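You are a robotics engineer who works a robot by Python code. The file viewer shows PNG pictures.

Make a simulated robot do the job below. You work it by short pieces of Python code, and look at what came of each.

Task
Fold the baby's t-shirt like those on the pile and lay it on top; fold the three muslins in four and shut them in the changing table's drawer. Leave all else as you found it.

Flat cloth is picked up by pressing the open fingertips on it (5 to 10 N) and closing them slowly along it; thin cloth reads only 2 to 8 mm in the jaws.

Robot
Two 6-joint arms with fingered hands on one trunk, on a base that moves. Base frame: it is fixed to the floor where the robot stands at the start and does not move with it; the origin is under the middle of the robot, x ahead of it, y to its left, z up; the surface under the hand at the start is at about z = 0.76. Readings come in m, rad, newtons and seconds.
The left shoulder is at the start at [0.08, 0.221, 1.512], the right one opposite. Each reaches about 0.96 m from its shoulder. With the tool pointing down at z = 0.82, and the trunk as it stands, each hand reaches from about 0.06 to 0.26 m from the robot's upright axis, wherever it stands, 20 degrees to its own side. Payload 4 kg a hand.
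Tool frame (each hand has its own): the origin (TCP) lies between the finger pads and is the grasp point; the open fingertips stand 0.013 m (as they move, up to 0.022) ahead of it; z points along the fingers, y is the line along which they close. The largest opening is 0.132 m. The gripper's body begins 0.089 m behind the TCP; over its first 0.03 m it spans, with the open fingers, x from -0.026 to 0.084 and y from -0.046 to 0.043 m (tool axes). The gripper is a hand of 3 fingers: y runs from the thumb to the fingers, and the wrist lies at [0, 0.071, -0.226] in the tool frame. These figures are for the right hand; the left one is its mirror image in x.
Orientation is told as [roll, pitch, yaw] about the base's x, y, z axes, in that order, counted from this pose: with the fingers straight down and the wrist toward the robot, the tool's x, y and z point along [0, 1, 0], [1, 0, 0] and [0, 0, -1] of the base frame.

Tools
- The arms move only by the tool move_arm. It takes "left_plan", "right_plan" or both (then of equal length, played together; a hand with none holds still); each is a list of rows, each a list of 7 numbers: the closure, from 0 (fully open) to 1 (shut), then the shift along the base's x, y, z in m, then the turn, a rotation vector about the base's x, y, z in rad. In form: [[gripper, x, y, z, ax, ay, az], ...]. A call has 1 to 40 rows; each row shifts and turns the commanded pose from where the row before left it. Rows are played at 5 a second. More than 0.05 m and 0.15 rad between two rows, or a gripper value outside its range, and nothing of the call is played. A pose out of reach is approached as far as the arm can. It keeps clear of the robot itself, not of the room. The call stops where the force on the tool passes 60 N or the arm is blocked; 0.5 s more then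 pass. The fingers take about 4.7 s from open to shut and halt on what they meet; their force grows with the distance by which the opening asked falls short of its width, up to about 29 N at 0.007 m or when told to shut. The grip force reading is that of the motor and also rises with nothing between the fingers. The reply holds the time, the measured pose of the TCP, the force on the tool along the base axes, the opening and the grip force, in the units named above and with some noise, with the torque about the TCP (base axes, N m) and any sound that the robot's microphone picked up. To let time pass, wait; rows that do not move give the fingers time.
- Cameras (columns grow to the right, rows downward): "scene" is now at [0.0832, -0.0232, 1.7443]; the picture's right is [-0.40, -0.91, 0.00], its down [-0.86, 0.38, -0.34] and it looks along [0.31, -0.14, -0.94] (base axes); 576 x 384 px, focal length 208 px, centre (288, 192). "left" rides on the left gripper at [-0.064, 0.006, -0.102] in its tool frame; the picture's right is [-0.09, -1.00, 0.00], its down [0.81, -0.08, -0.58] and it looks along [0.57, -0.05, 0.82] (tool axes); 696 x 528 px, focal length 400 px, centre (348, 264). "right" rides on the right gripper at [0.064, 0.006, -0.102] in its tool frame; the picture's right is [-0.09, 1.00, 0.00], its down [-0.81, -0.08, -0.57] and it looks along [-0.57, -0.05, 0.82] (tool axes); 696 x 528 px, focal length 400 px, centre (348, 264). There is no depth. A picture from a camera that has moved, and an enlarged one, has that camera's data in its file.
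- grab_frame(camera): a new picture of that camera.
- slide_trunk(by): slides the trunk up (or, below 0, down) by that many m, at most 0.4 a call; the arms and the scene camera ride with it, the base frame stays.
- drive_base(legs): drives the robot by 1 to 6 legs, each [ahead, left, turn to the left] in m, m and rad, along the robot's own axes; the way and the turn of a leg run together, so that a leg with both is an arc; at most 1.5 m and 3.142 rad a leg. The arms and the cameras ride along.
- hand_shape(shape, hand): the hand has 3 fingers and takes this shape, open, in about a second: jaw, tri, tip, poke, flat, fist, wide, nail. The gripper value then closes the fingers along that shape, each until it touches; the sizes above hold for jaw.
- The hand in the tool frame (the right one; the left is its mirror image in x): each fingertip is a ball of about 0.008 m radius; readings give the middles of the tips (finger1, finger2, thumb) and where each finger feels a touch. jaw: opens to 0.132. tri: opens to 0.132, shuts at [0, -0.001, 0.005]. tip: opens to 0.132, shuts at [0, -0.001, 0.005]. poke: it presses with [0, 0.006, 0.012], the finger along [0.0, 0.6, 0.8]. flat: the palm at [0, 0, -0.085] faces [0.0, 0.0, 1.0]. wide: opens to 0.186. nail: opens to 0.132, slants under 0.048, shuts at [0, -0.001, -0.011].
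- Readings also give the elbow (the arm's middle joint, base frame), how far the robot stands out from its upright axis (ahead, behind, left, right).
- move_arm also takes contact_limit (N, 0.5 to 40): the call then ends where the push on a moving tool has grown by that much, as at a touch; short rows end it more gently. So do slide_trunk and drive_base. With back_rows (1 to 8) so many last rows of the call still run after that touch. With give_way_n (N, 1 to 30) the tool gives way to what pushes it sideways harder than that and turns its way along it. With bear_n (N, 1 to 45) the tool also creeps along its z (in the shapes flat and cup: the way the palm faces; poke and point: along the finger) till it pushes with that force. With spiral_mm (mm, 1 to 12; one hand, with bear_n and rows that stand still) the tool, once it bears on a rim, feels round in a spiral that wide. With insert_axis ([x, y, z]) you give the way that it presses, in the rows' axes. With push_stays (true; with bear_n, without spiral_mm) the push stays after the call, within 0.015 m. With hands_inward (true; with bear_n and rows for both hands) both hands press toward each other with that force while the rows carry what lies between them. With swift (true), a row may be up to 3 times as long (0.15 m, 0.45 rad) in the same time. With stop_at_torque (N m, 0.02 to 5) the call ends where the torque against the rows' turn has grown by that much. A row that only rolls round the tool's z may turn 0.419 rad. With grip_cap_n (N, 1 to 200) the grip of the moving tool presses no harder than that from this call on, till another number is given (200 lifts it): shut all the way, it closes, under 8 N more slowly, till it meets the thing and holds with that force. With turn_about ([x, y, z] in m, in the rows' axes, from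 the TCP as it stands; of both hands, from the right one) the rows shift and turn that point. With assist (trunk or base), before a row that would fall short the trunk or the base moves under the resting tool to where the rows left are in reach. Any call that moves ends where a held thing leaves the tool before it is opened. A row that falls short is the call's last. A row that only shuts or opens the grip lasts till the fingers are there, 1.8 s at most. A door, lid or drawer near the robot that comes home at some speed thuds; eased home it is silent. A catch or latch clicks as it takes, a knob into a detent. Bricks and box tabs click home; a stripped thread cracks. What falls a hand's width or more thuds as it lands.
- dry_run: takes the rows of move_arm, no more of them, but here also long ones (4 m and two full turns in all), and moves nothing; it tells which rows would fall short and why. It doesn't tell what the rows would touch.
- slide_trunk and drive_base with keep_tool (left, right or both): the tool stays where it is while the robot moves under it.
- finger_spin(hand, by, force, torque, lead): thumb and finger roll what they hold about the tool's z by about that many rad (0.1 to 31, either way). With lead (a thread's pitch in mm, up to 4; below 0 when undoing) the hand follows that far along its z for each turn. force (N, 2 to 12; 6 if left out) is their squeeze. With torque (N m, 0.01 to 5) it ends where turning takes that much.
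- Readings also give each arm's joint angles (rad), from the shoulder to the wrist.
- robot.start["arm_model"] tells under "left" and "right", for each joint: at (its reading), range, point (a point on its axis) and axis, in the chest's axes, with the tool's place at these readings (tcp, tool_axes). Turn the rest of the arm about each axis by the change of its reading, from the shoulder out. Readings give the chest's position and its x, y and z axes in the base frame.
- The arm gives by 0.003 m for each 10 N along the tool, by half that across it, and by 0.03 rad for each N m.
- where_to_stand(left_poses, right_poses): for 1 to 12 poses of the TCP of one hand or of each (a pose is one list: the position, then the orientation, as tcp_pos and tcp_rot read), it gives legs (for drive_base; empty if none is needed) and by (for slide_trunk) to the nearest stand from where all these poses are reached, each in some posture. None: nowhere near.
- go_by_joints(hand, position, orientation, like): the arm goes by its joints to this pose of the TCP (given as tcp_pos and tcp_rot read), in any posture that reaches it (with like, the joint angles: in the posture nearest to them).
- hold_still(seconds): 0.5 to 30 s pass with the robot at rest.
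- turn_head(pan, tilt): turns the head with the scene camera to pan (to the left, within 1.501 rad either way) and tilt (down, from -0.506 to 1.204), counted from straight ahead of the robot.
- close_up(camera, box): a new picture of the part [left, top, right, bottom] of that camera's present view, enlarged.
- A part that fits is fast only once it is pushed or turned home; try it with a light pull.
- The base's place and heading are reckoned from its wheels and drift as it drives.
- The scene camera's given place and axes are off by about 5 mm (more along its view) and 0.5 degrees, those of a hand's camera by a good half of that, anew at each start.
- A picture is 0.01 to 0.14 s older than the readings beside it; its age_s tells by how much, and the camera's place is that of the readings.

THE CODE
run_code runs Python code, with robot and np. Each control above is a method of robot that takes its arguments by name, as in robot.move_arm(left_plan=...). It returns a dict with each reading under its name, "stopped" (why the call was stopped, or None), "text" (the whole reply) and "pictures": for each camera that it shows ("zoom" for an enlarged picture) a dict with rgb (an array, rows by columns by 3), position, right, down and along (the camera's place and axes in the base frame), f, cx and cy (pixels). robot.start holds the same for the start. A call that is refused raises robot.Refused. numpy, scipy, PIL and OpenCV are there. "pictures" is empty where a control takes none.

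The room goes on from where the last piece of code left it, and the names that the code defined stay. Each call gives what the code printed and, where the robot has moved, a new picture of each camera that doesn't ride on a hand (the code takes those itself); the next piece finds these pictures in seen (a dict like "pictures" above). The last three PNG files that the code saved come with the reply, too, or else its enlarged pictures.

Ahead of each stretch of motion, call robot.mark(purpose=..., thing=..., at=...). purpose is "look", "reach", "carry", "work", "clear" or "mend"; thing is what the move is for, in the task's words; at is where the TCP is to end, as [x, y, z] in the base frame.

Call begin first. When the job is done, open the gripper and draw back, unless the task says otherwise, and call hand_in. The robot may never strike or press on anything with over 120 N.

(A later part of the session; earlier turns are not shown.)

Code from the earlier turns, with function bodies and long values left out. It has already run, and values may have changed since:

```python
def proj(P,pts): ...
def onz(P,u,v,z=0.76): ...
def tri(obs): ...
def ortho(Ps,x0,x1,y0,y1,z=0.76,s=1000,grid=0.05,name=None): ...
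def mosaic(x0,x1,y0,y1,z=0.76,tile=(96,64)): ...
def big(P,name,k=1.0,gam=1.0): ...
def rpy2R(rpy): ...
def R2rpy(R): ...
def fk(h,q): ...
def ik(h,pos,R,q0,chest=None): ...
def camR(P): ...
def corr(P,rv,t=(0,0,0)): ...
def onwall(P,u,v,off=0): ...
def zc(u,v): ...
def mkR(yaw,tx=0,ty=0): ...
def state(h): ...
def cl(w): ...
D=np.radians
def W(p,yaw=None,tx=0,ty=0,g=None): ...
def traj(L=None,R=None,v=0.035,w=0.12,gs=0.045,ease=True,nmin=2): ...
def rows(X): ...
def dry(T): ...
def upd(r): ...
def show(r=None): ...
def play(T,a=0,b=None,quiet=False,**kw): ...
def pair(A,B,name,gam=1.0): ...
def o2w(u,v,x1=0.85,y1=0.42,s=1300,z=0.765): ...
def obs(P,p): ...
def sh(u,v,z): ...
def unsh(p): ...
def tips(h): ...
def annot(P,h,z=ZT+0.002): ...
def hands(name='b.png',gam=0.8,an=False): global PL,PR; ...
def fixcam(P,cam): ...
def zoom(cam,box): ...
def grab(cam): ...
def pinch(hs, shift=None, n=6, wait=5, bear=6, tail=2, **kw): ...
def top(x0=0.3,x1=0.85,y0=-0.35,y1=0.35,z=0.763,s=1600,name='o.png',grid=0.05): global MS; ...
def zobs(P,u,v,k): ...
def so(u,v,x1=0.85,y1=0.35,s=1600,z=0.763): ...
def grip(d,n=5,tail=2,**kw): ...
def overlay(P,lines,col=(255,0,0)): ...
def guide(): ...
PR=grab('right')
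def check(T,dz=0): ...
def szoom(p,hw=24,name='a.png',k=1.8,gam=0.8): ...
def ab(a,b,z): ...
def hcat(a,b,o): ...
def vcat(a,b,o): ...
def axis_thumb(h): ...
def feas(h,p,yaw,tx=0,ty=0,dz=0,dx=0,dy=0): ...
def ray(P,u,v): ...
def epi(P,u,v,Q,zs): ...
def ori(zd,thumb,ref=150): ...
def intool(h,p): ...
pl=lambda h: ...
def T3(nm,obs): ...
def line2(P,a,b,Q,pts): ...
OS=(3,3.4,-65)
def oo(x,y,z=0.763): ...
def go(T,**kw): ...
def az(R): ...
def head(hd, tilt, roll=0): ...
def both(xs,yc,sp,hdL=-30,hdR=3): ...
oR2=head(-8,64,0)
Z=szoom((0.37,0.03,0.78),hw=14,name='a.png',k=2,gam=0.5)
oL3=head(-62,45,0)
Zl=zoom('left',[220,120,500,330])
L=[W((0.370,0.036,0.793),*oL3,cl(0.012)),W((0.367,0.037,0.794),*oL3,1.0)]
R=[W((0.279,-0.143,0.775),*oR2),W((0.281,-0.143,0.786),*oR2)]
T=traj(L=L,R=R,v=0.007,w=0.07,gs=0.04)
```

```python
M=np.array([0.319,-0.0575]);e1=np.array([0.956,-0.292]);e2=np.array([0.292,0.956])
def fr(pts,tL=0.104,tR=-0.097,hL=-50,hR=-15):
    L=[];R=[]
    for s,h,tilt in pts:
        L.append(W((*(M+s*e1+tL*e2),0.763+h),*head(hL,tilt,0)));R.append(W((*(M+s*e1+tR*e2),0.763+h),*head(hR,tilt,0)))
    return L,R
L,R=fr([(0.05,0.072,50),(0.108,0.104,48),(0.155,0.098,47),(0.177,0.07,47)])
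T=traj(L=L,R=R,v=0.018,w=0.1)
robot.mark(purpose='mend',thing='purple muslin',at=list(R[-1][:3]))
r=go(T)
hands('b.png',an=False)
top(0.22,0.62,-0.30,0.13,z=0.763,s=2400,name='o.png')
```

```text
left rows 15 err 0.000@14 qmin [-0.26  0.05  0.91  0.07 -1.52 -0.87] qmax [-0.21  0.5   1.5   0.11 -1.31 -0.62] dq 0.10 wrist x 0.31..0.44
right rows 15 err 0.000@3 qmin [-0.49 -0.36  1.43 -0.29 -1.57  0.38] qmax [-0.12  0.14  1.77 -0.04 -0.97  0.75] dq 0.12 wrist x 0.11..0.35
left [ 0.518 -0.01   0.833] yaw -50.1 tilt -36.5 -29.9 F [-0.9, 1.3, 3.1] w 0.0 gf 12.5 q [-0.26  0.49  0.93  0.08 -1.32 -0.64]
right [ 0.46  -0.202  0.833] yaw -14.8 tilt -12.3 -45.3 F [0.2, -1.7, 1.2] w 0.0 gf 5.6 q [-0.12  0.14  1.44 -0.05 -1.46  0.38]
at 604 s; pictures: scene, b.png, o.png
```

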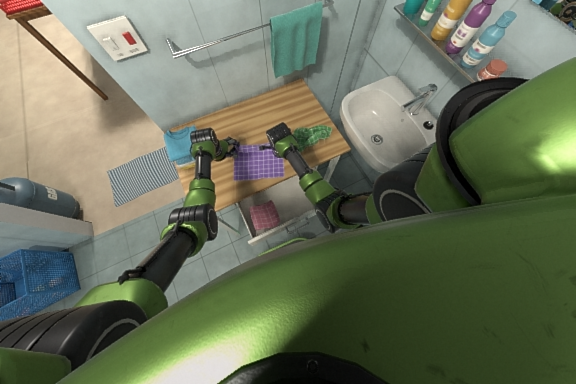

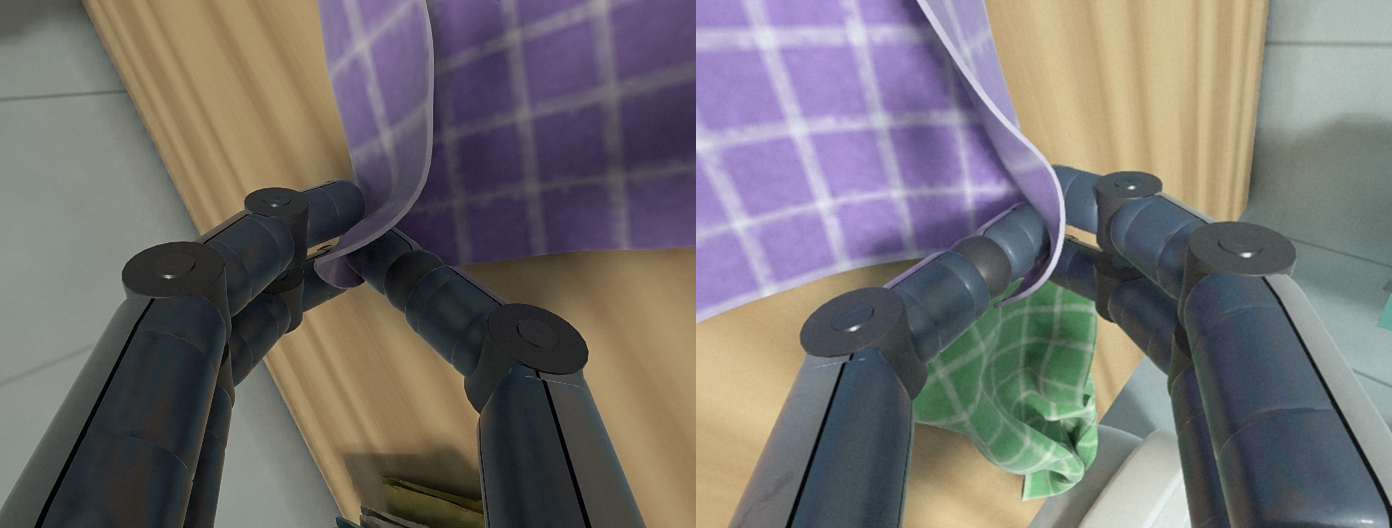

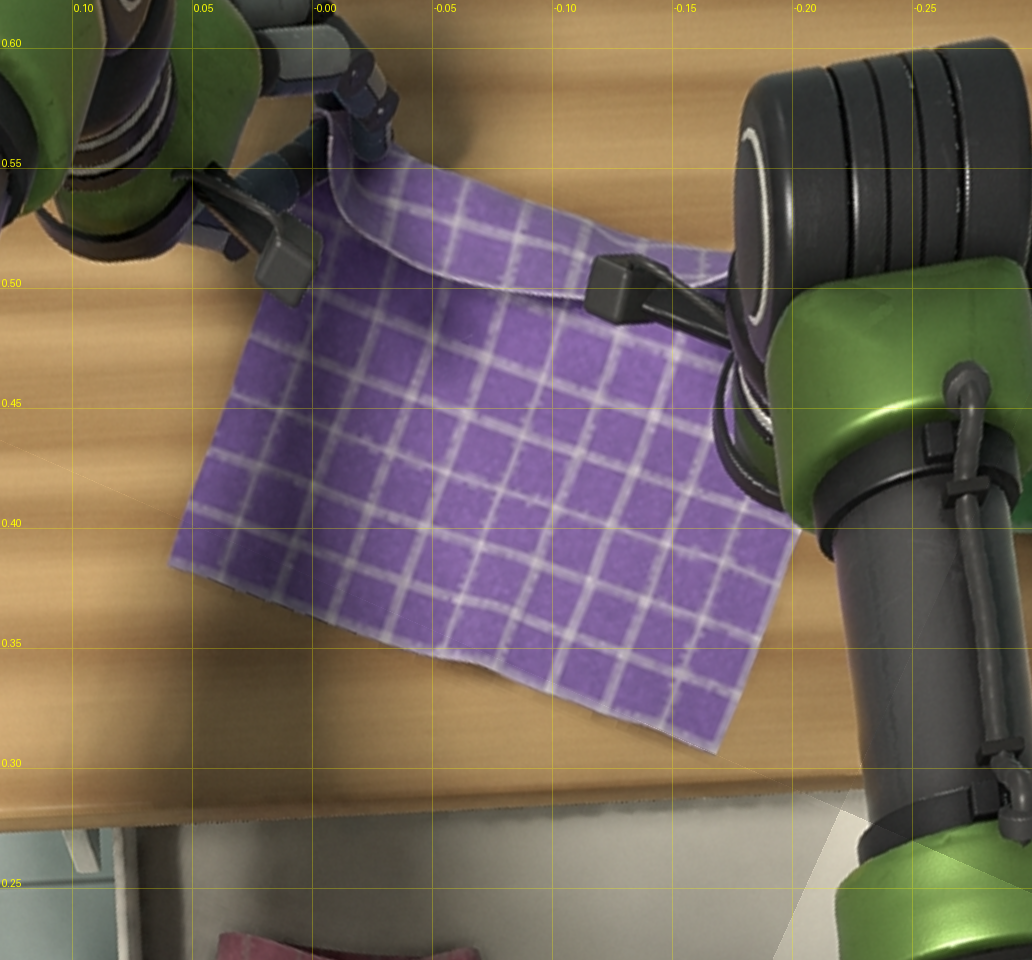

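```python
M=np.array([0.3455,-0.054]);e1=np.array([0.947,-0.32]);e2=np.array([0.32,0.947])
def fr(pts,tL=0.099,tR=-0.102,hL=-50,hR=-17,ds=0.004):
    L=[];R=[]
    for s,h,tilt in pts:
        L.append(W((*(M+(s+ds)*e1+tL*e2),0.763+h),*head(hL,tilt,0)));R.append(W((*(M+(s-ds)*e1+tR*e2),0.763+h),*head(hR,tilt,0)))
    return L,R
L,R=fr([(0.115,0.061,49),(0.075,0.046,52),(0.04,0.029,55)])
T=traj(L=L,R=R,v=0.014,w=0.1)
robot.mark(purpose='mend',thing='purple muslin',at=list(R[-1][:3]))
r=go(T)
hands('b.png',an=False)
top(0.22,0.62,-0.30,0.13,z=0.766,s=2400,name='o.png')
```

```text
left rows 12 err 0.000@0 qmin [-0.25  0.13  0.91  0.08 -1.32 -0.72] qmax [-0.2   0.5   1.27  0.17 -1.2  -0.64] dq 0.04 wrist x 0.33..0.44
right rows 12 err 0.000@12 qmin [-0.34 -0.17  1.43 -0.16 -1.46  0.38] qmax [-0.12  0.14  1.59 -0.05 -1.22  0.67] dq 0.03 wrist x 0.21..0.35
left [0.419 0.026 0.793] yaw -50.2 tilt -41.8 -35.3 F [-1.0, 1.6, 3.1] w 0.0 gf 12.2 q [-0.2   0.12  1.28  0.16 -1.2  -0.71]
right [ 0.347 -0.162  0.792] yaw -17.1 tilt -16.3 -52.6 F [0.7, -2.3, 1.5] w 0.0 gf 5.9 q [-0.34 -0.17  1.59 -0.17 -1.22  0.68]
at 607 s; pictures: scene, b.png, o.png
```

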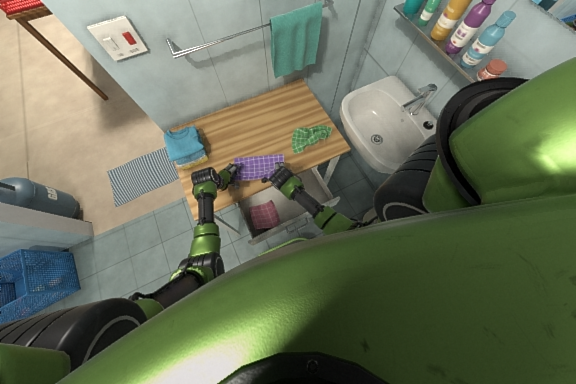

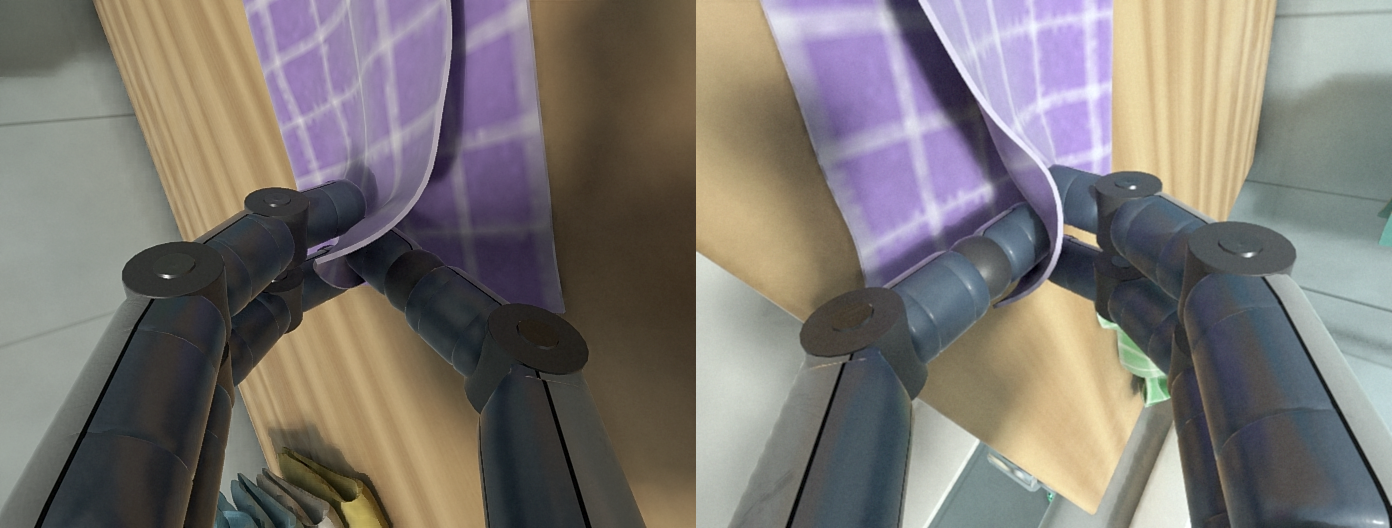

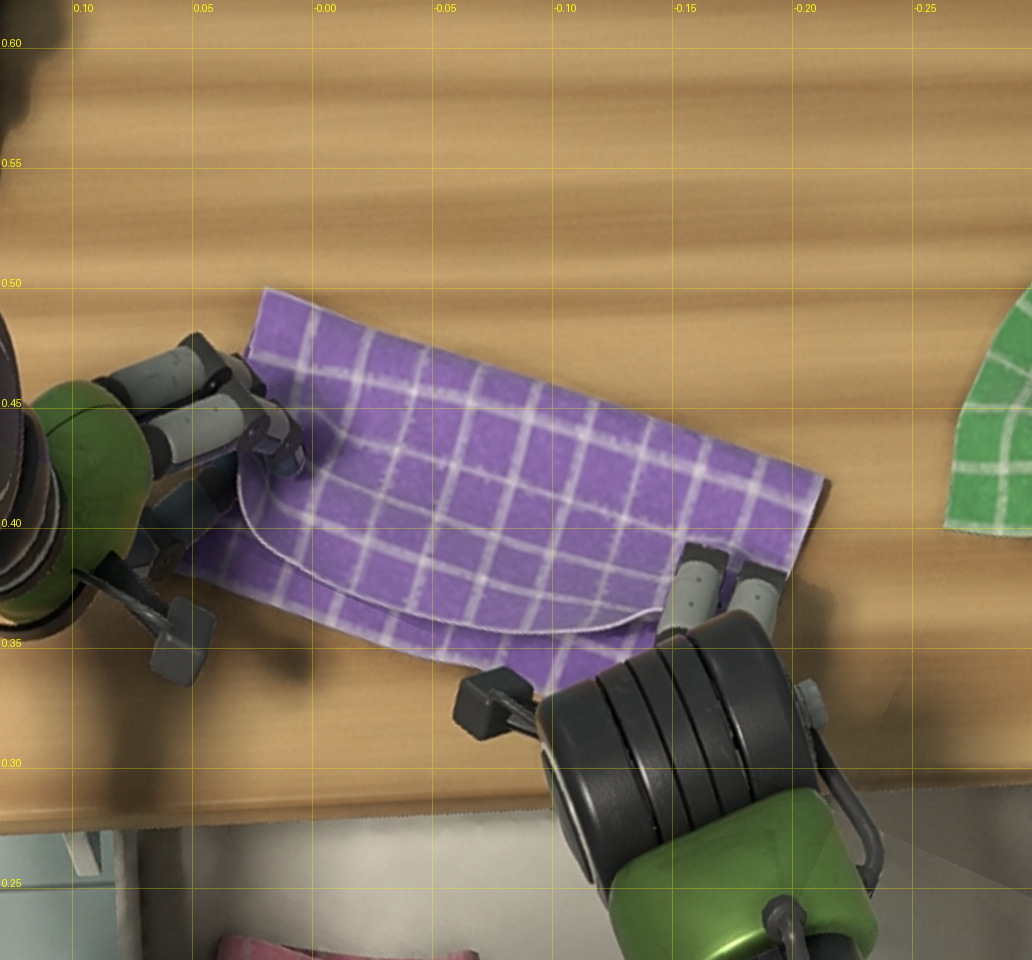

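```python
L,R=fr([(0.033,0.026,55)]);pL=np.array(L[0][:3]);pR=np.array(R[0][:3])
oLr=head(-50,55,0);oRr=head(-17,55,0)
dL=np.array([-0.66,0.75,0]);dR=np.array([-0.92,-0.39,0])
L+=[W(pL+dL*0.003+[0,0,0.004],*oLr,cl(0.017)),W(pL+dL*0.02+[0,0,0.004],*oLr,cl(0.02)),W(pL+dL*0.05+[0,0,0.005],*oLr,cl(0.02))]
R+=[W(pR+dR*0.003+[0,0,0.004],*oRr,cl(0.017)),W(pR+dR*0.02+[0,0,0.004],*oRr,cl(0.02)),W(pR+dR*0.05+[0,0,0.005],*oRr,cl(0.02))]
T=traj(L=L,R=R,v=0.009,gs=0.03)
robot.mark(purpose='clear',thing='purple muslin',at=list(R[-1][:3]))
r=go(T)
hands('b.png',an=False)
top(0.22,0.62,-0.30,0.13,z=0.766,s=2400,name='o.png')
```

```text
left rows 13 err 0.000@0 qmin [-0.2  -0.    1.28  0.16 -1.24 -0.8 ] qmax [-0.12  0.13  1.43  0.19 -1.19 -0.71] dq 0.03 wrist x 0.29..0.33
right rows 13 err 0.000@2 qmin [-0.35 -0.31  1.59 -0.17 -1.22  0.68] qmax [-0.34 -0.16  1.72 -0.16 -1.2   0.69] dq 0.03 wrist x 0.16..0.21
left [0.379 0.066 0.793] yaw -50.0 tilt -42.4 -35.7 F [-1.0, 1.3, 3.2] w 0.0191 gf 0.2 q [-0.11 -0.01  1.44  0.19 -1.23 -0.8 ]
right [ 0.294 -0.179  0.794] yaw -17.1 tilt -16.3 -52.6 F [0.8, -2.6, 1.5] w 0.0191 gf 0.0 q [-0.35 -0.31  1.72 -0.17 -1.2   0.69]
at 610 s; pictures: scene, b.png, o.png
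```

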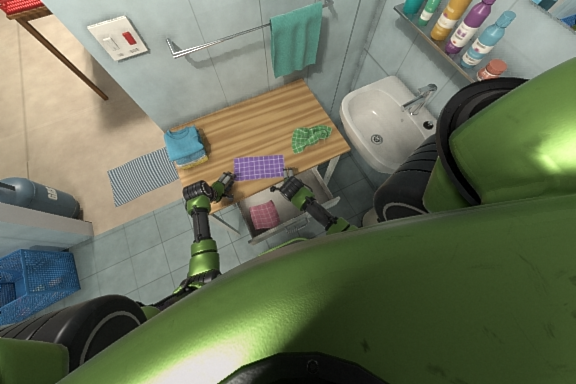

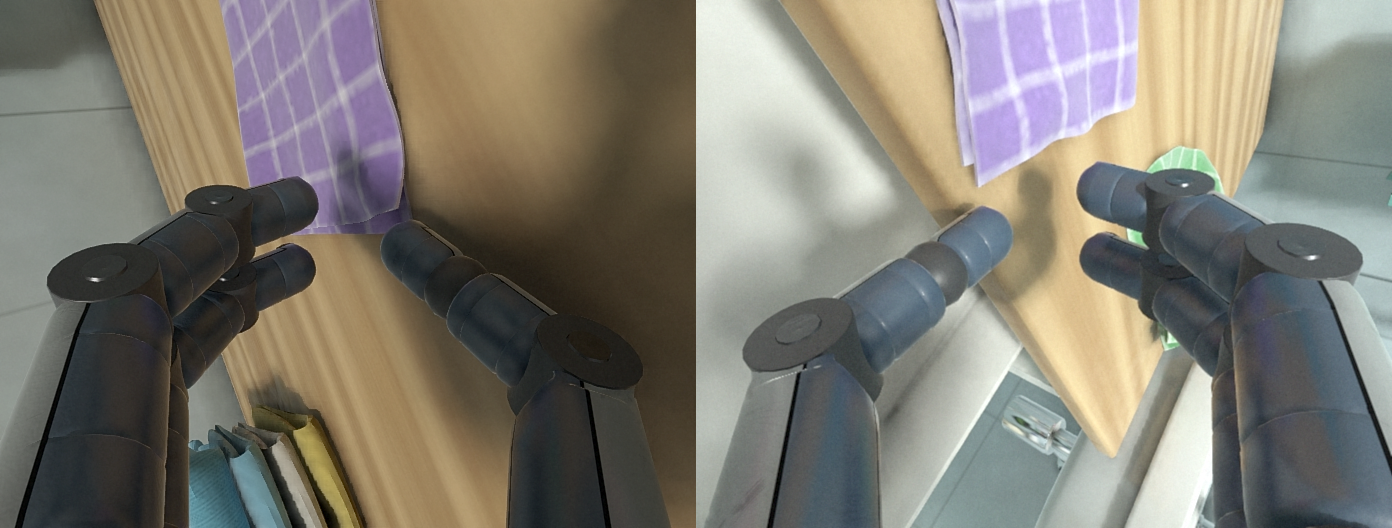

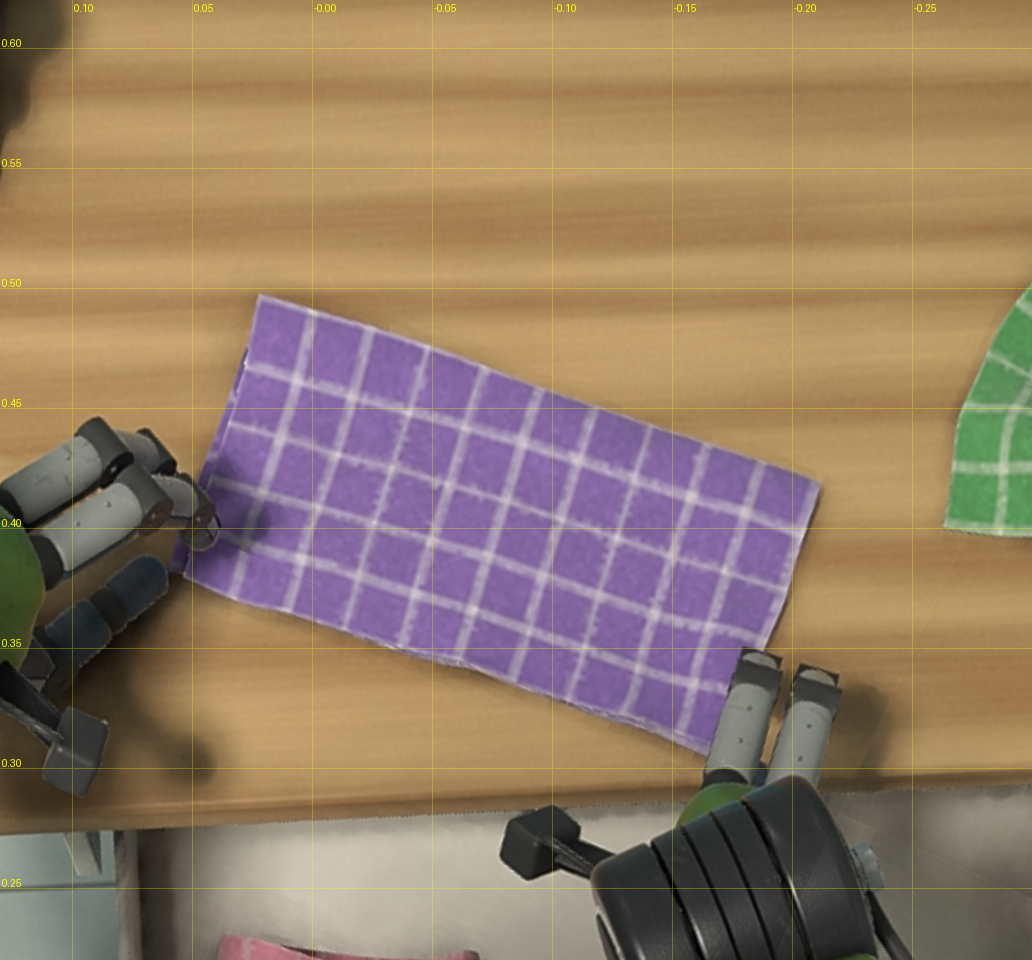

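```python
ax0=np.array([np.cos(D(71.5)),np.sin(D(71.5))]);c0=np.array([0.401,-0.0755]);ax1=np.array([0.9986,0.0523])
for off in (0,0.03,0.05):
  for yf in (-0.06,-0.10):
    c1=np.array([0.2861-0.0524*yf-0.038+0.1225,yf+0.006])
    p0=c0+off*ax0;p1=c1+off*ax1;pm=(p0+p1)/2
    print(off,yf,p0.round(3),p1.round(3),[ (round(float(e),3),q[2],q[5]) for e,q in (feas('left',(*p0,0.776),-108.5),feas('left',(*pm,0.776),-143),feas('left',(*p1,0.776),-177))])
```

```text
0 -0.06 [ 0.401 -0.076] [ 0.374 -0.054] [(0.01, np.float64(0.21), np.float64(-0.97)), (0.0, np.float64(0.83), np.float64(-1.59)), (0.0, np.float64(1.12), np.float64(-2.24))]
0 -0.1 [ 0.401 -0.076] [ 0.376 -0.094] [(0.01, np.float64(0.21), np.float64(-0.97)), (0.0, np.float64(0.73), np.float64(-1.54)), (0.0, np.float64(0.99), np.float64(-2.14))]
0.03 -0.06 [ 0.411 -0.047] [ 0.404 -0.052] [(0.004, np.float64(0.21), np.float64(-1.0)), (0.0, np.float64(0.78), np.float64(-1.61)), (0.0, np.float64(1.0), np.float64(-2.26))]
0.03 -0.1 [ 0.411 -0.047] [ 0.406 -0.092] [(0.004, np.float64(0.21), np.float64(-1.0)), (0.0, np.float64(0.68), np.float64(-1.56)), (0.0, np.float64(0.86), np.float64(-2.15))]
0.05 -0.06 [ 0.417 -0.028] [ 0.424 -0.051] [(0.0, np.float64(0.21), np.float64(-1.02)), (0.0, np.float64(0.74), np.float64(-1.63)), (0.0, np.float64(0.91), np.float64(-2.26))]
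0.05 -0.1 [ 0.417 -0.028] [ 0.426 -0.091] [(0.0, np.float64(0.21), np.float64(-1.02)), (0.0, np.float64(0.63), np.float64(-1.57)), (0.0, np.float64(0.74), np.float64(-2.14))]
at 610 s; pictures: none, as the robot has not moved
```

```python
L=[W((0.385,0.055,0.825),-60,-36,-28,cl(0.04)),W((0.402,-0.005,0.835),-100,-14,-10,cl(0.065)),W((0.411,-0.047,0.805),-135,0,0,cl(0.08))]
R=[W((0.265,-0.17,0.797),*head(-12,58,0),cl(0.035)),W((0.228,-0.14,0.785),*head(-3,62,0),cl(0.05)),W((0.205,-0.112,0.768),*OS,cl(0.064))]
T=traj(L=L,R=R,v=0.03,w=0.13)
robot.mark(purpose='reach',thing='purple muslin',at=[0.411,-0.047,0.776])
r=go(T)
T=traj(L=[W((0.411,-0.047,0.771),-135,0,0)],v=0.007,ease=False)
r=go(T,contact_limit=3.5)
z=state('left')[2]
T=traj(L=[W((0.406,-0.102,z),-203.5,0,0)],v=0.013,w=0.09)
robot.mark(purpose='work',thing='purple muslin',at=[0.406,-0.102,z])
r=go(T,bear_n=4)
hands('b.png',an=False)
top(0.18,0.58,-0.30,0.10,z=0.766,s=2400,name='o.png')
```

```text
left rows 18 err 0.000@15 qmin [-0.62 -0.    0.87 -0.71 -1.58 -1.57] qmax [-0.11  0.51  1.52  0.19 -1.23 -0.79] dq 0.08 wrist x 0.28..0.36
right rows 18 err 0.000@1 qmin [-0.73 -0.51  1.68 -0.36 -1.2   0.67] qmax [-0.35 -0.31  1.78 -0.17 -0.85  0.87] dq 0.03 wrist x 0.03..0.16
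left [ 0.411 -0.047  0.805] yaw -134.9 tilt 0.3 -0.3 F [0.7, -0.4, 0.6] w 0.0806 gf 0.1 q [-0.62  0.5   0.88 -0.72 -1.33 -1.57]
right [ 0.204 -0.112  0.768] yaw 3.3 tilt 3.7 -64.6 F [-1.6, -3.1, 0.8] w 0.0635 gf 0.0 q [-0.73 -0.51  1.68 -0.35 -0.86  0.86]
left rows 5 err 0.000@3 qmin [-0.62  0.51  0.66 -0.75 -1.32 -1.57] qmax [-0.62  0.57  0.87 -0.72 -1.21 -1.47] dq 0.05 wrist x 0.36..0.36
STOPPED stopped in row 5 (left hand): the force on the tool changed by as much as was asked; the commanded pose now lies on the row's line, as far along as the tool got
left [ 0.411 -0.047  0.776] yaw -135.0 tilt -0.2 0.2 F [0.9, -0.5, 1.0] w 0.0803 gf 0.0 q [-0.62  0.55  0.71 -0.73 -1.23 -1.49]
right [ 0.204 -0.113  0.768] yaw 3.3 tilt 3.7 -64.6 F [-1.7, -3.1, 1.2] w 0.0635 gf 0.1 q [-0.73 -0.51  1.68 -0.35 -0.86  0.86]
left rows 16 err 0.000@6 qmin [-0.63  0.43  0.7  -0.73 -1.22 -2.83] qmax [-0.6   0.56  0.91 -0.2  -0.66 -1.49] dq 0.13 wrist x 0.34..0.36
left [ 0.406 -0.103  0.775] yaw -203.5 tilt 0.2 0.0 F [-0.3, 0.3, 4.5] w 0.0798 gf 0.1 q [-0.61  0.43  0.91 -0.21 -0.66 -2.82]
right [ 0.204 -0.112  0.768] yaw 3.3 tilt 3.7 -64.6 F [-1.8, -3.1, 1.2] w 0.0635 gf 0.0 q [-0.73 -0.51  1.68 -0.35 -0.86  0.86]
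at 620 s; pictures: scene, b.png, o.png
```

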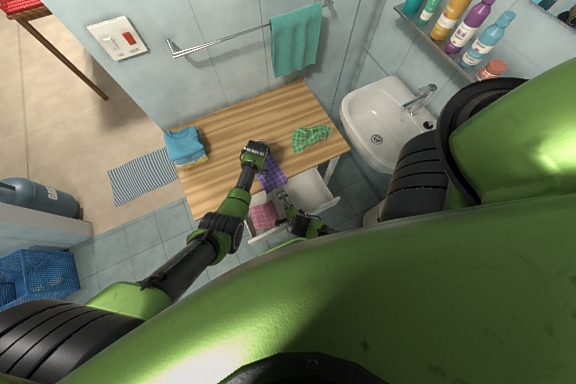

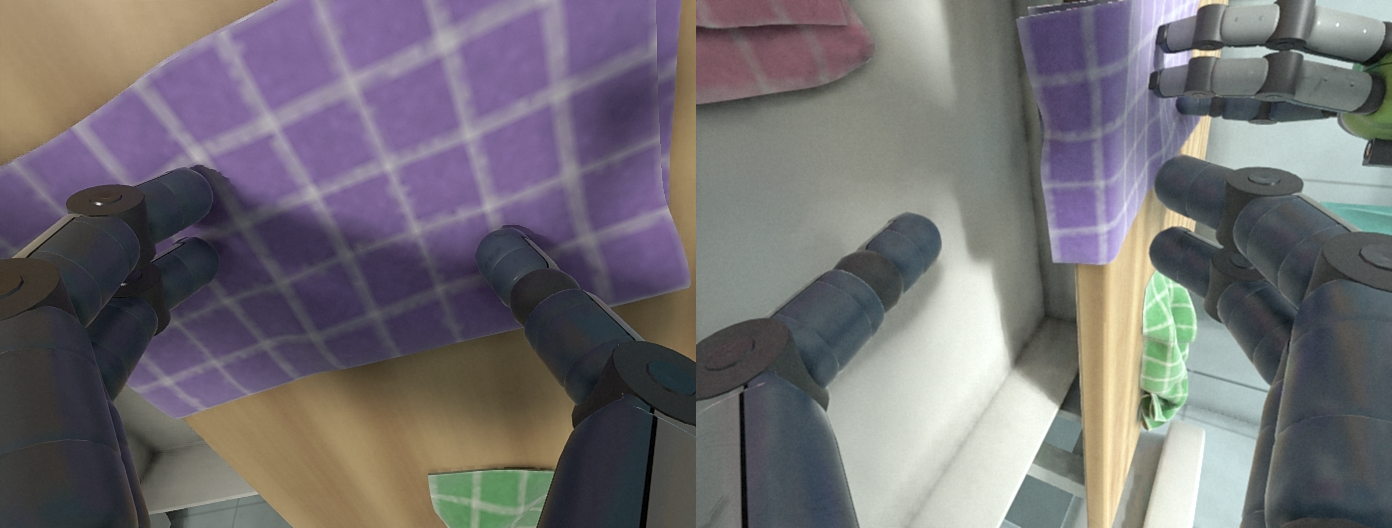

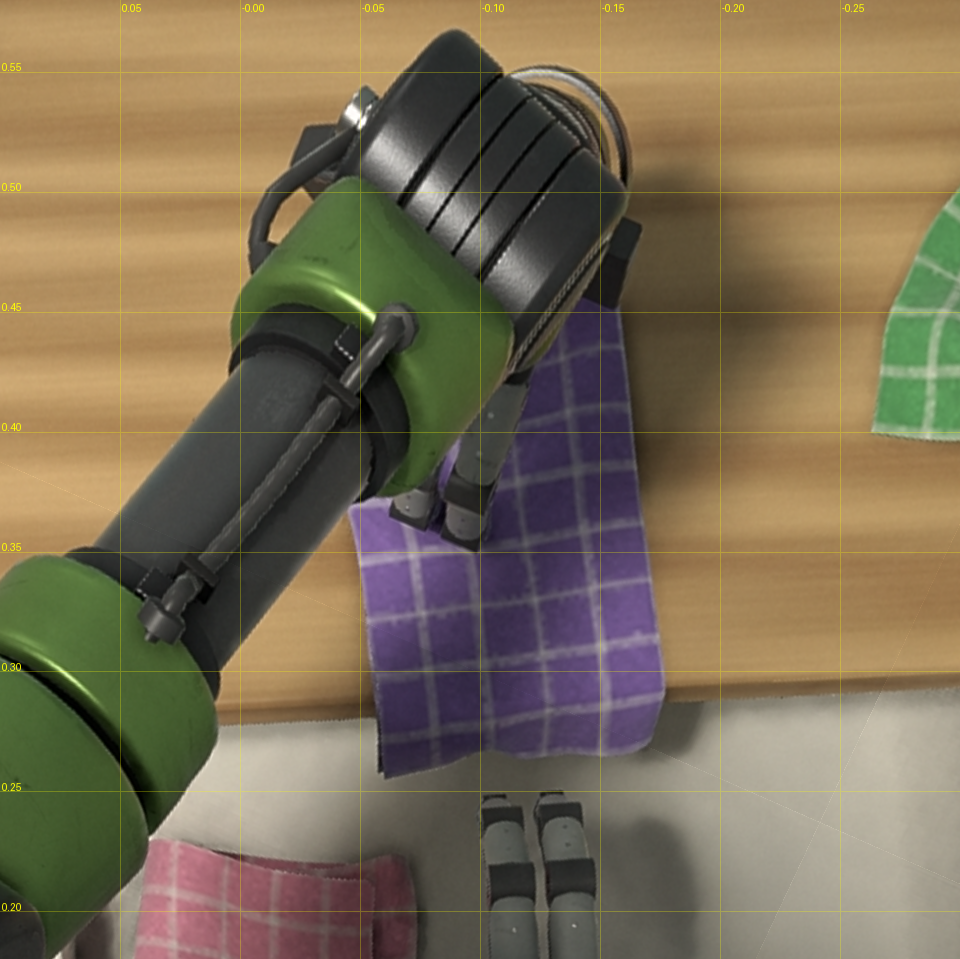

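```python
ea=T3('end a',[(PR,346,143),oo(0.2665,-0.103,0.766)]);eb=T3('end b',[(PR,351,188),oo(0.264,-0.128,0.766)])
zt=min(ea[2],eb[2]);xe=max(ea[0],eb[0]);print(zt,xe)
yy=-0.116
L=[W((0.404,-0.10,0.815),-203,0,0),W((0.35,0.03,0.88),-160,0,-10,cl(0.06)),W((0.25,0.17,0.885),-95,0,-28,cl(0.05))]
R=[W((0.225,yy,0.757),*OS),W((0.262,yy,0.751),*OS),W((0.305,yy,0.750),*OS)]
T=traj(L=L,R=R,v=0.035,w=0.13);check(T);dry(T)
print(T['right'][-1,:3]+mkR(*T['right'][-1,3:6])@[0,-0.041,0.004])
```

```text
end a [ 0.281 -0.107  0.728] [0.001 0.001]
end b [ 0.278 -0.131  0.73 ] [0.001 0.001]
0.7283590375845633 0.2806549963507198
left rows 21 err 0.000@17 qmin [-0.6  -0.35  0.9  -0.89 -1.6  -2.86] qmax [-0.49  0.43  2.04 -0.18 -0.66 -1.05] dq 0.13 wrist x 0.14..0.34
right rows 21 err 0.000@7 qmin [-0.72 -0.51  1.47 -0.35 -0.86  0.5 ] qmax [-0.43 -0.28  1.68 -0.22 -0.79  0.85] dq 0.05 wrist x 0.03..0.13
every row is in reach
left fingertips at the last pose, as now bent (base frame): [[0.238, 0.124, 0.872], [0.26, 0.122, 0.883], [0.256, 0.219, 0.883]]
right fingertips at the last pose, as now bent (base frame): [[0.326, -0.102, 0.784], [0.328, -0.126, 0.784], [0.292, -0.116, 0.711]]
[ 0.291 -0.117  0.711]
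at 620 s; pictures: scene
```

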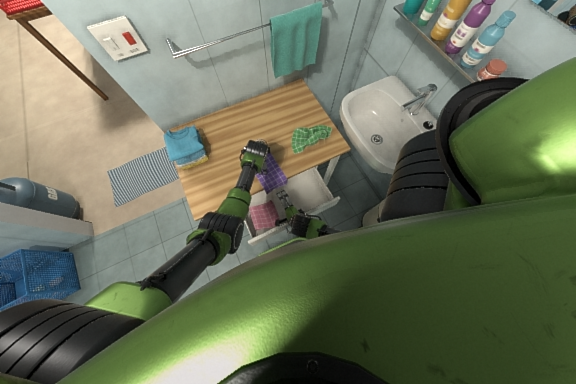

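```python
robot.mark(purpose='reach',thing='purple muslin',at=[0.273,yy,0.762])
r=go(T)
T=traj(R=[W((0.296,yy,0.757),*OS,cl(0.052)),W((0.285,yy,0.761),*OS,cl(0.036)),W((0.276,yy,0.762),*OS,cl(0.017)),W((0.273,yy,0.762),*OS,1.0)],v=0.008,gs=0.04)
T['right']=np.vstack([T['right'],T['right'][-1],T['right'][-1]])
r=go(T)
hands('b.png',an=False);print(tips('right'))
top(0.18,0.58,-0.30,0.10,z=0.766,s=2400,name='o.png')
```

```text
left rows 21 err 0.000@17 qmin [-0.6  -0.35  0.9  -0.89 -1.6  -2.86] qmax [-0.49  0.43  2.04 -0.18 -0.66 -1.05] dq 0.13 wrist x 0.14..0.34
right rows 21 err 0.000@7 qmin [-0.72 -0.51  1.47 -0.35 -0.86  0.5 ] qmax [-0.43 -0.28  1.68 -0.22 -0.79  0.85] dq 0.05 wrist x 0.03..0.13
left [0.251 0.171 0.884] yaw -95.1 tilt 0.3 -28.1 F [1.5, -1.4, 0.5] w 0.0508 gf 0.1 q [-0.5  -0.35  2.04 -0.87 -1.6  -1.04]
right [ 0.305 -0.116  0.75 ] yaw 3.1 tilt 3.1 -65.0 F [-2.6, -2.8, 1.0] w 0.0635 gf 0.1 q [-0.44 -0.29  1.48 -0.23 -0.8   0.51]
right rows 17 err 0.000@5 qmin [-0.49 -0.37  1.47 -0.25 -0.82  0.5 ] qmax [-0.43 -0.28  1.58 -0.22 -0.8   0.57] dq 0.02 wrist x 0.10..0.13
left [0.251 0.171 0.885] yaw -95.2 tilt 0.3 -28.1 F [1.3, -1.2, 0.5] w 0.0508 gf 0.1 q [-0.5  -0.35  2.04 -0.87 -1.6  -1.05]
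right [ 0.273 -0.115  0.762] yaw 3.2 tilt 3.9 -65.2 F [-1.9, -2.1, 1.0] w 0.0064 gf 12.8 q [-0.5  -0.37  1.58 -0.25 -0.81  0.57]
[[ 0.277 -0.103  0.768]
 [ 0.28  -0.127  0.768]
 [ 0.271 -0.115  0.757]]
at 630 s; pictures: scene, b.png, o.png
```

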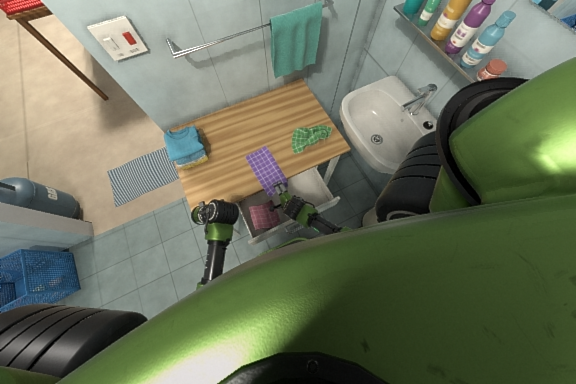

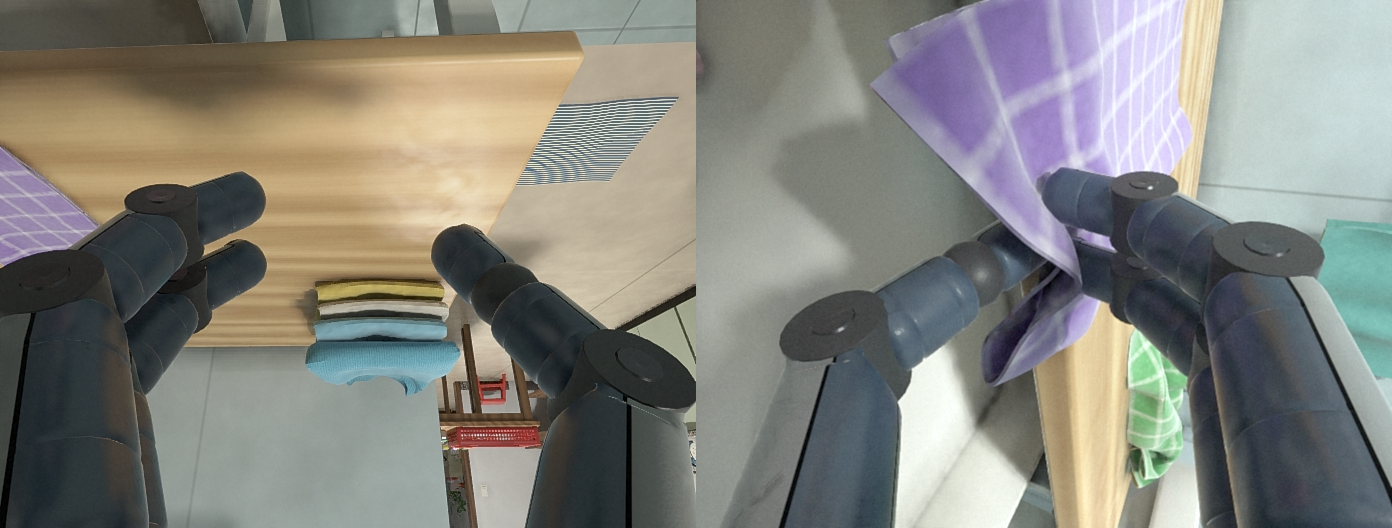

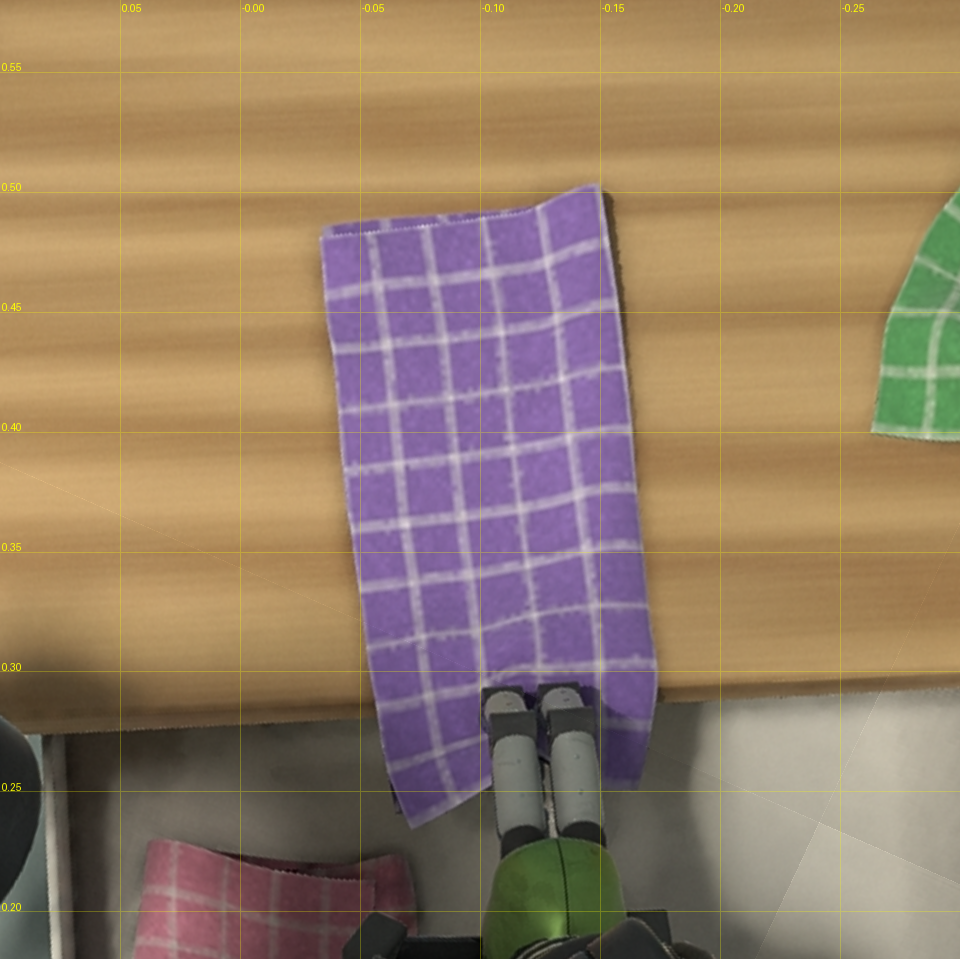

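```python
R=[W((0.258,-0.118,0.815),8,4,-58),W((0.232,-0.135,0.875),32,14,-46),W((0.205,-0.185,0.915),65,25,-25),W((0.20,-0.272,0.915),93,32,0)]
T=traj(R=R,v=0.02,w=0.09);check(T);dry(T)
robot.mark(purpose='carry',thing='purple muslin',at=[0.20,-0.272,0.915])
r=go(T)
r=robot.hold_still(seconds=0.6);upd(r)
hands('b.png',an=False)
Z=szoom((0.2,-0.24,0.75),hw=50,name='a.png',k=2,gam=0.7)
```

```text
right rows 26 err 0.000@17 qmin [-0.49 -0.48  1.57 -0.24 -1.82 -2.02] qmax [ 0.37 -0.19  2.27 -0.12 -0.81  0.56] dq 0.13 wrist x 0.10..0.20
every row is in reach
right fingertips at the last pose, as now bent (base frame): [[0.189, -0.264, 0.916], [0.213, -0.263, 0.917], [0.201, -0.276, 0.911]]
right rows 26 err 0.000@17 qmin [-0.49 -0.48  1.57 -0.24 -1.82 -2.02] qmax [ 0.37 -0.19  2.27 -0.12 -0.81  0.56] dq 0.13 wrist x 0.10..0.20
left [0.251 0.171 0.884] yaw -95.1 tilt 0.3 -28.0 F [1.4, -1.4, 0.0] w 0.0508 gf 0.0 q [-0.5  -0.35  2.04 -0.87 -1.6  -1.05]
right [ 0.201 -0.272  0.915] yaw 92.7 tilt 32.0 -0.0 F [-3.8, 1.1, -1.2] w 0.0064 gf 11.7 q [ 0.37 -0.19  2.1  -0.12 -1.83 -2.02]
at 638 s; pictures: scene, b.png, a.png
```

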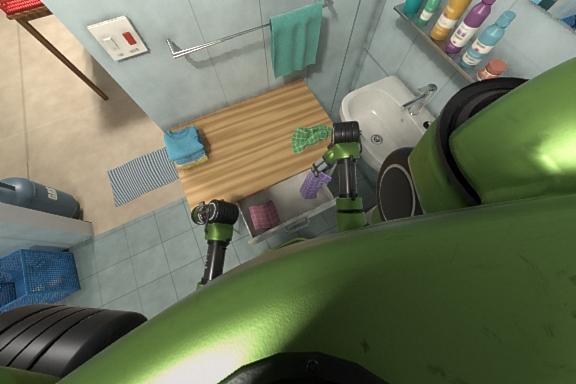

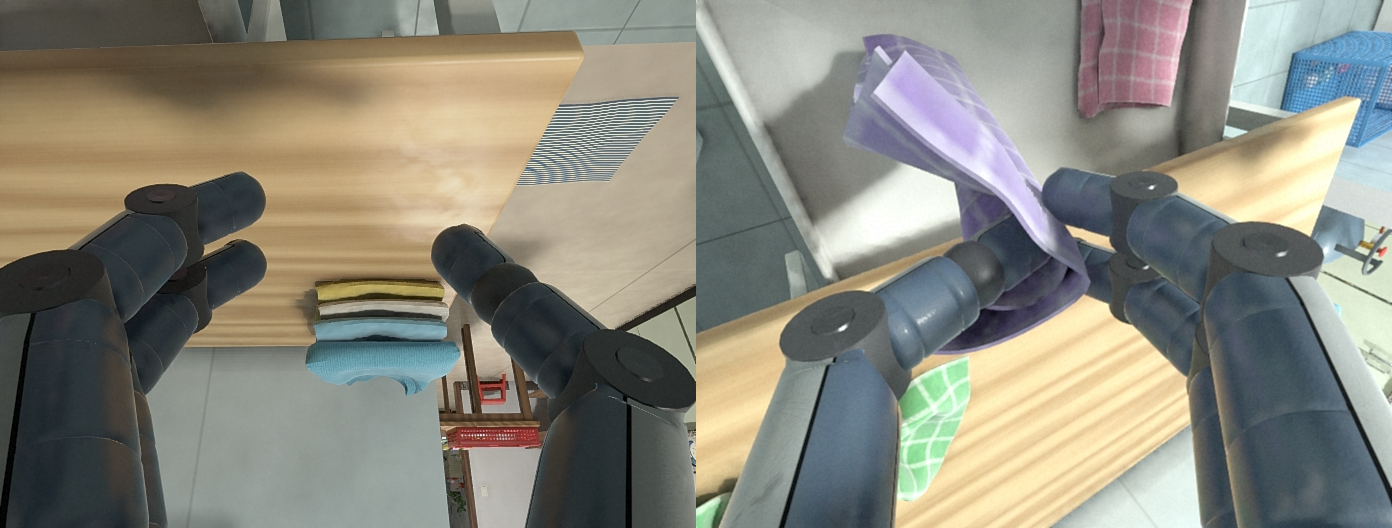

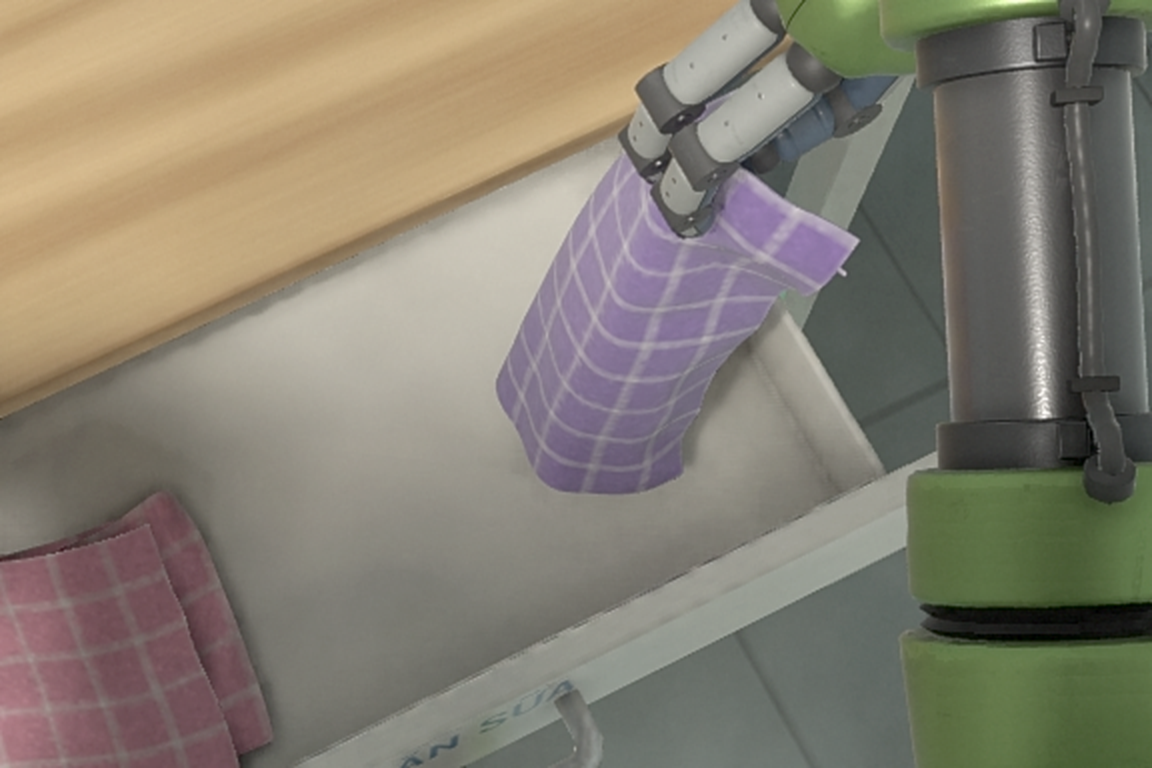

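```python
for uv in ((497,385),(520,440),(545,485),(590,492),(640,490),(683,475)):
    print(uv,[onz(Z,uv[0]/2,uv[1]/2,zz).round(3) for zz in (0.69,0.70)])
for uv in ((863,37),(890,33),(925,42),(958,62),(858,95),(960,180),(963,240)):
    print(uv,onz(PR,uv[0]-696,uv[1],0.695).round(3))
Zr=zoom('right',[120,0,420,380]);big(Zr,'c.png',1.7,0.8)
```

```text
(497, 385) [array([ 0.236, -0.224,  0.69 ]), array([ 0.232, -0.222,  0.7  ])]
(520, 440) [array([ 0.208, -0.222,  0.69 ]), array([ 0.205, -0.22 ,  0.7  ])]
(545, 485) [array([ 0.185, -0.223,  0.69 ]), array([ 0.182, -0.221,  0.7  ])]
(590, 492) [array([ 0.174, -0.24 ,  0.69 ]), array([ 0.172, -0.237,  0.7  ])]
(640, 490) [array([ 0.167, -0.26 ,  0.69 ]), array([ 0.164, -0.258,  0.7  ])]
(683, 475) [array([ 0.165, -0.28 ,  0.69 ]), array([ 0.163, -0.277,  0.7  ])]
(863, 37) [ 0.16  -0.27   0.695]
(890, 33) [ 0.159 -0.253  0.695]
(925, 42) [ 0.167 -0.231  0.695]
(958, 62) [ 0.182 -0.21   0.695]
(858, 95) [ 0.193 -0.283  0.695]
(960, 180) [ 0.27  -0.224  0.695]
(963, 240) [ 0.326 -0.231  0.695]
at 639 s; pictures: c.png
```

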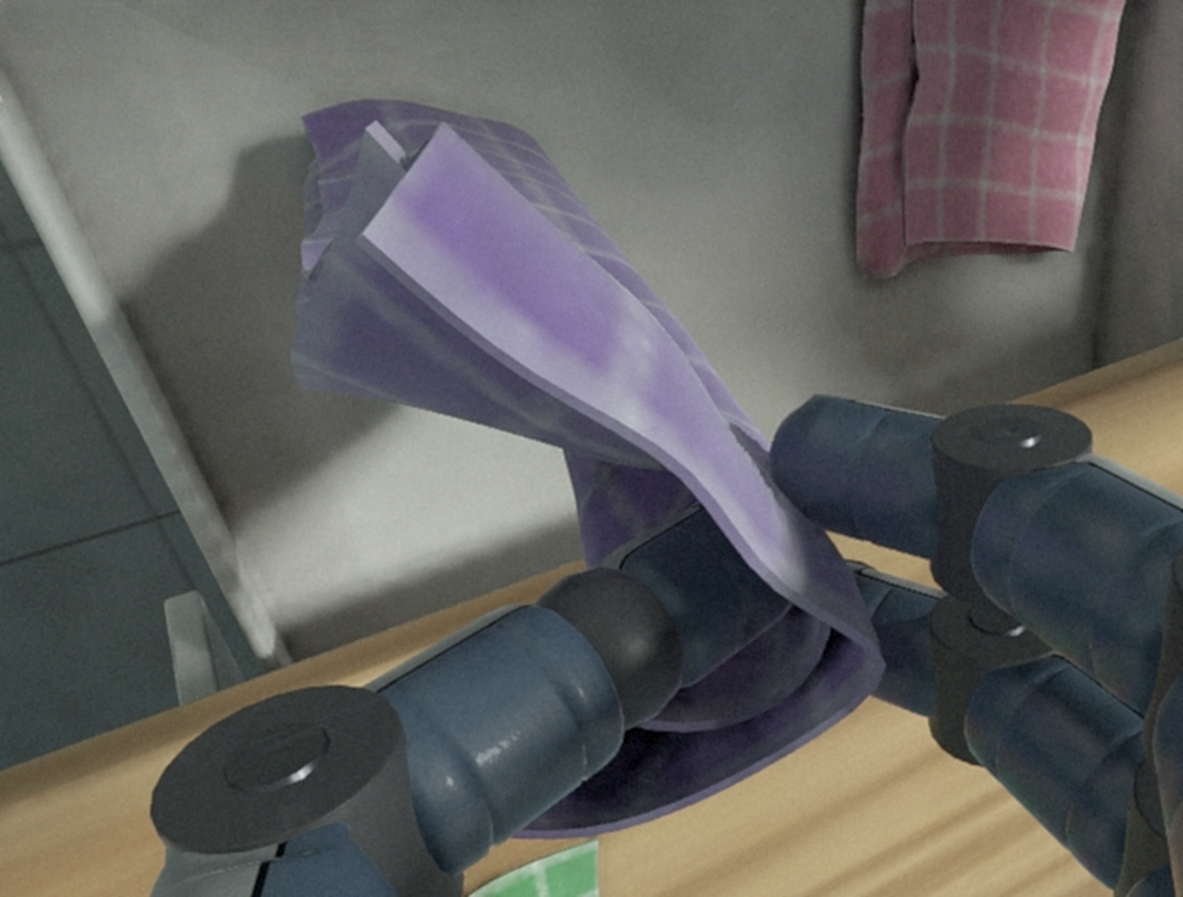

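```python
T=traj(R=[W((0.204,-0.315,0.908),82,32,0)],v=0.009,w=0.05)
robot.mark(purpose='carry',thing='purple muslin',at=[0.204,-0.315,0.908])
r=go(T)
R=[W((0.204,-0.308,0.88),82,33,0),W((0.203,-0.283,0.846),84,35,0),W((0.201,-0.24,0.808),88,38,0),W((0.198,-0.18,0.768),92,40,0),W((0.195,-0.118,0.735),93,42,0)]
T=traj(R=R,v=0.017,w=0.09)
robot.mark(purpose='work',thing='purple muslin',at=[0.195,-0.118,0.735])
r=go(T)
hands('b.png',an=False)
top(0.05,0.35,-0.40,0.10,z=0.657,s=2400,name='o.png')
```

```text
right rows 7 err 0.000@7 qmin [ 0.37 -0.19  2.   -0.17 -1.9  -2.02] qmax [ 0.47 -0.11  2.1  -0.12 -1.83 -1.99] dq 0.02 wrist x 0.20..0.22
left [0.251 0.171 0.884] yaw -95.1 tilt 0.3 -28.0 F [1.0, -1.5, 0.4] w 0.0508 gf 0.0 q [-0.5  -0.35  2.04 -0.87 -1.6  -1.05]
right [ 0.204 -0.315  0.908] yaw 82.2 tilt 32.0 -0.1 F [-3.6, 1.2, -0.9] w 0.0064 gf 12.1 q [ 0.47 -0.11  2.   -0.17 -1.9  -1.99]
right rows 18 err 0.000@0 qmin [-0.02 -0.24  1.56 -0.17 -1.9  -1.99] qmax [ 0.47 -0.11  2.    0.04 -1.3  -1.6 ] dq 0.05 wrist x 0.19..0.22
left [0.251 0.171 0.885] yaw -95.2 tilt 0.3 -28.1 F [1.2, -1.5, 0.5] w 0.0508 gf 0.1 q [-0.5  -0.35  2.04 -0.87 -1.6  -1.05]
right [ 0.195 -0.118  0.735] yaw 92.9 tilt 41.8 -0.1 F [-4.3, 0.1, -0.6] w 0.0064 gf 11.8 q [-0.03 -0.24  1.57  0.03 -1.3  -1.59]
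at 645 s; pictures: scene, b.png, o.png
```

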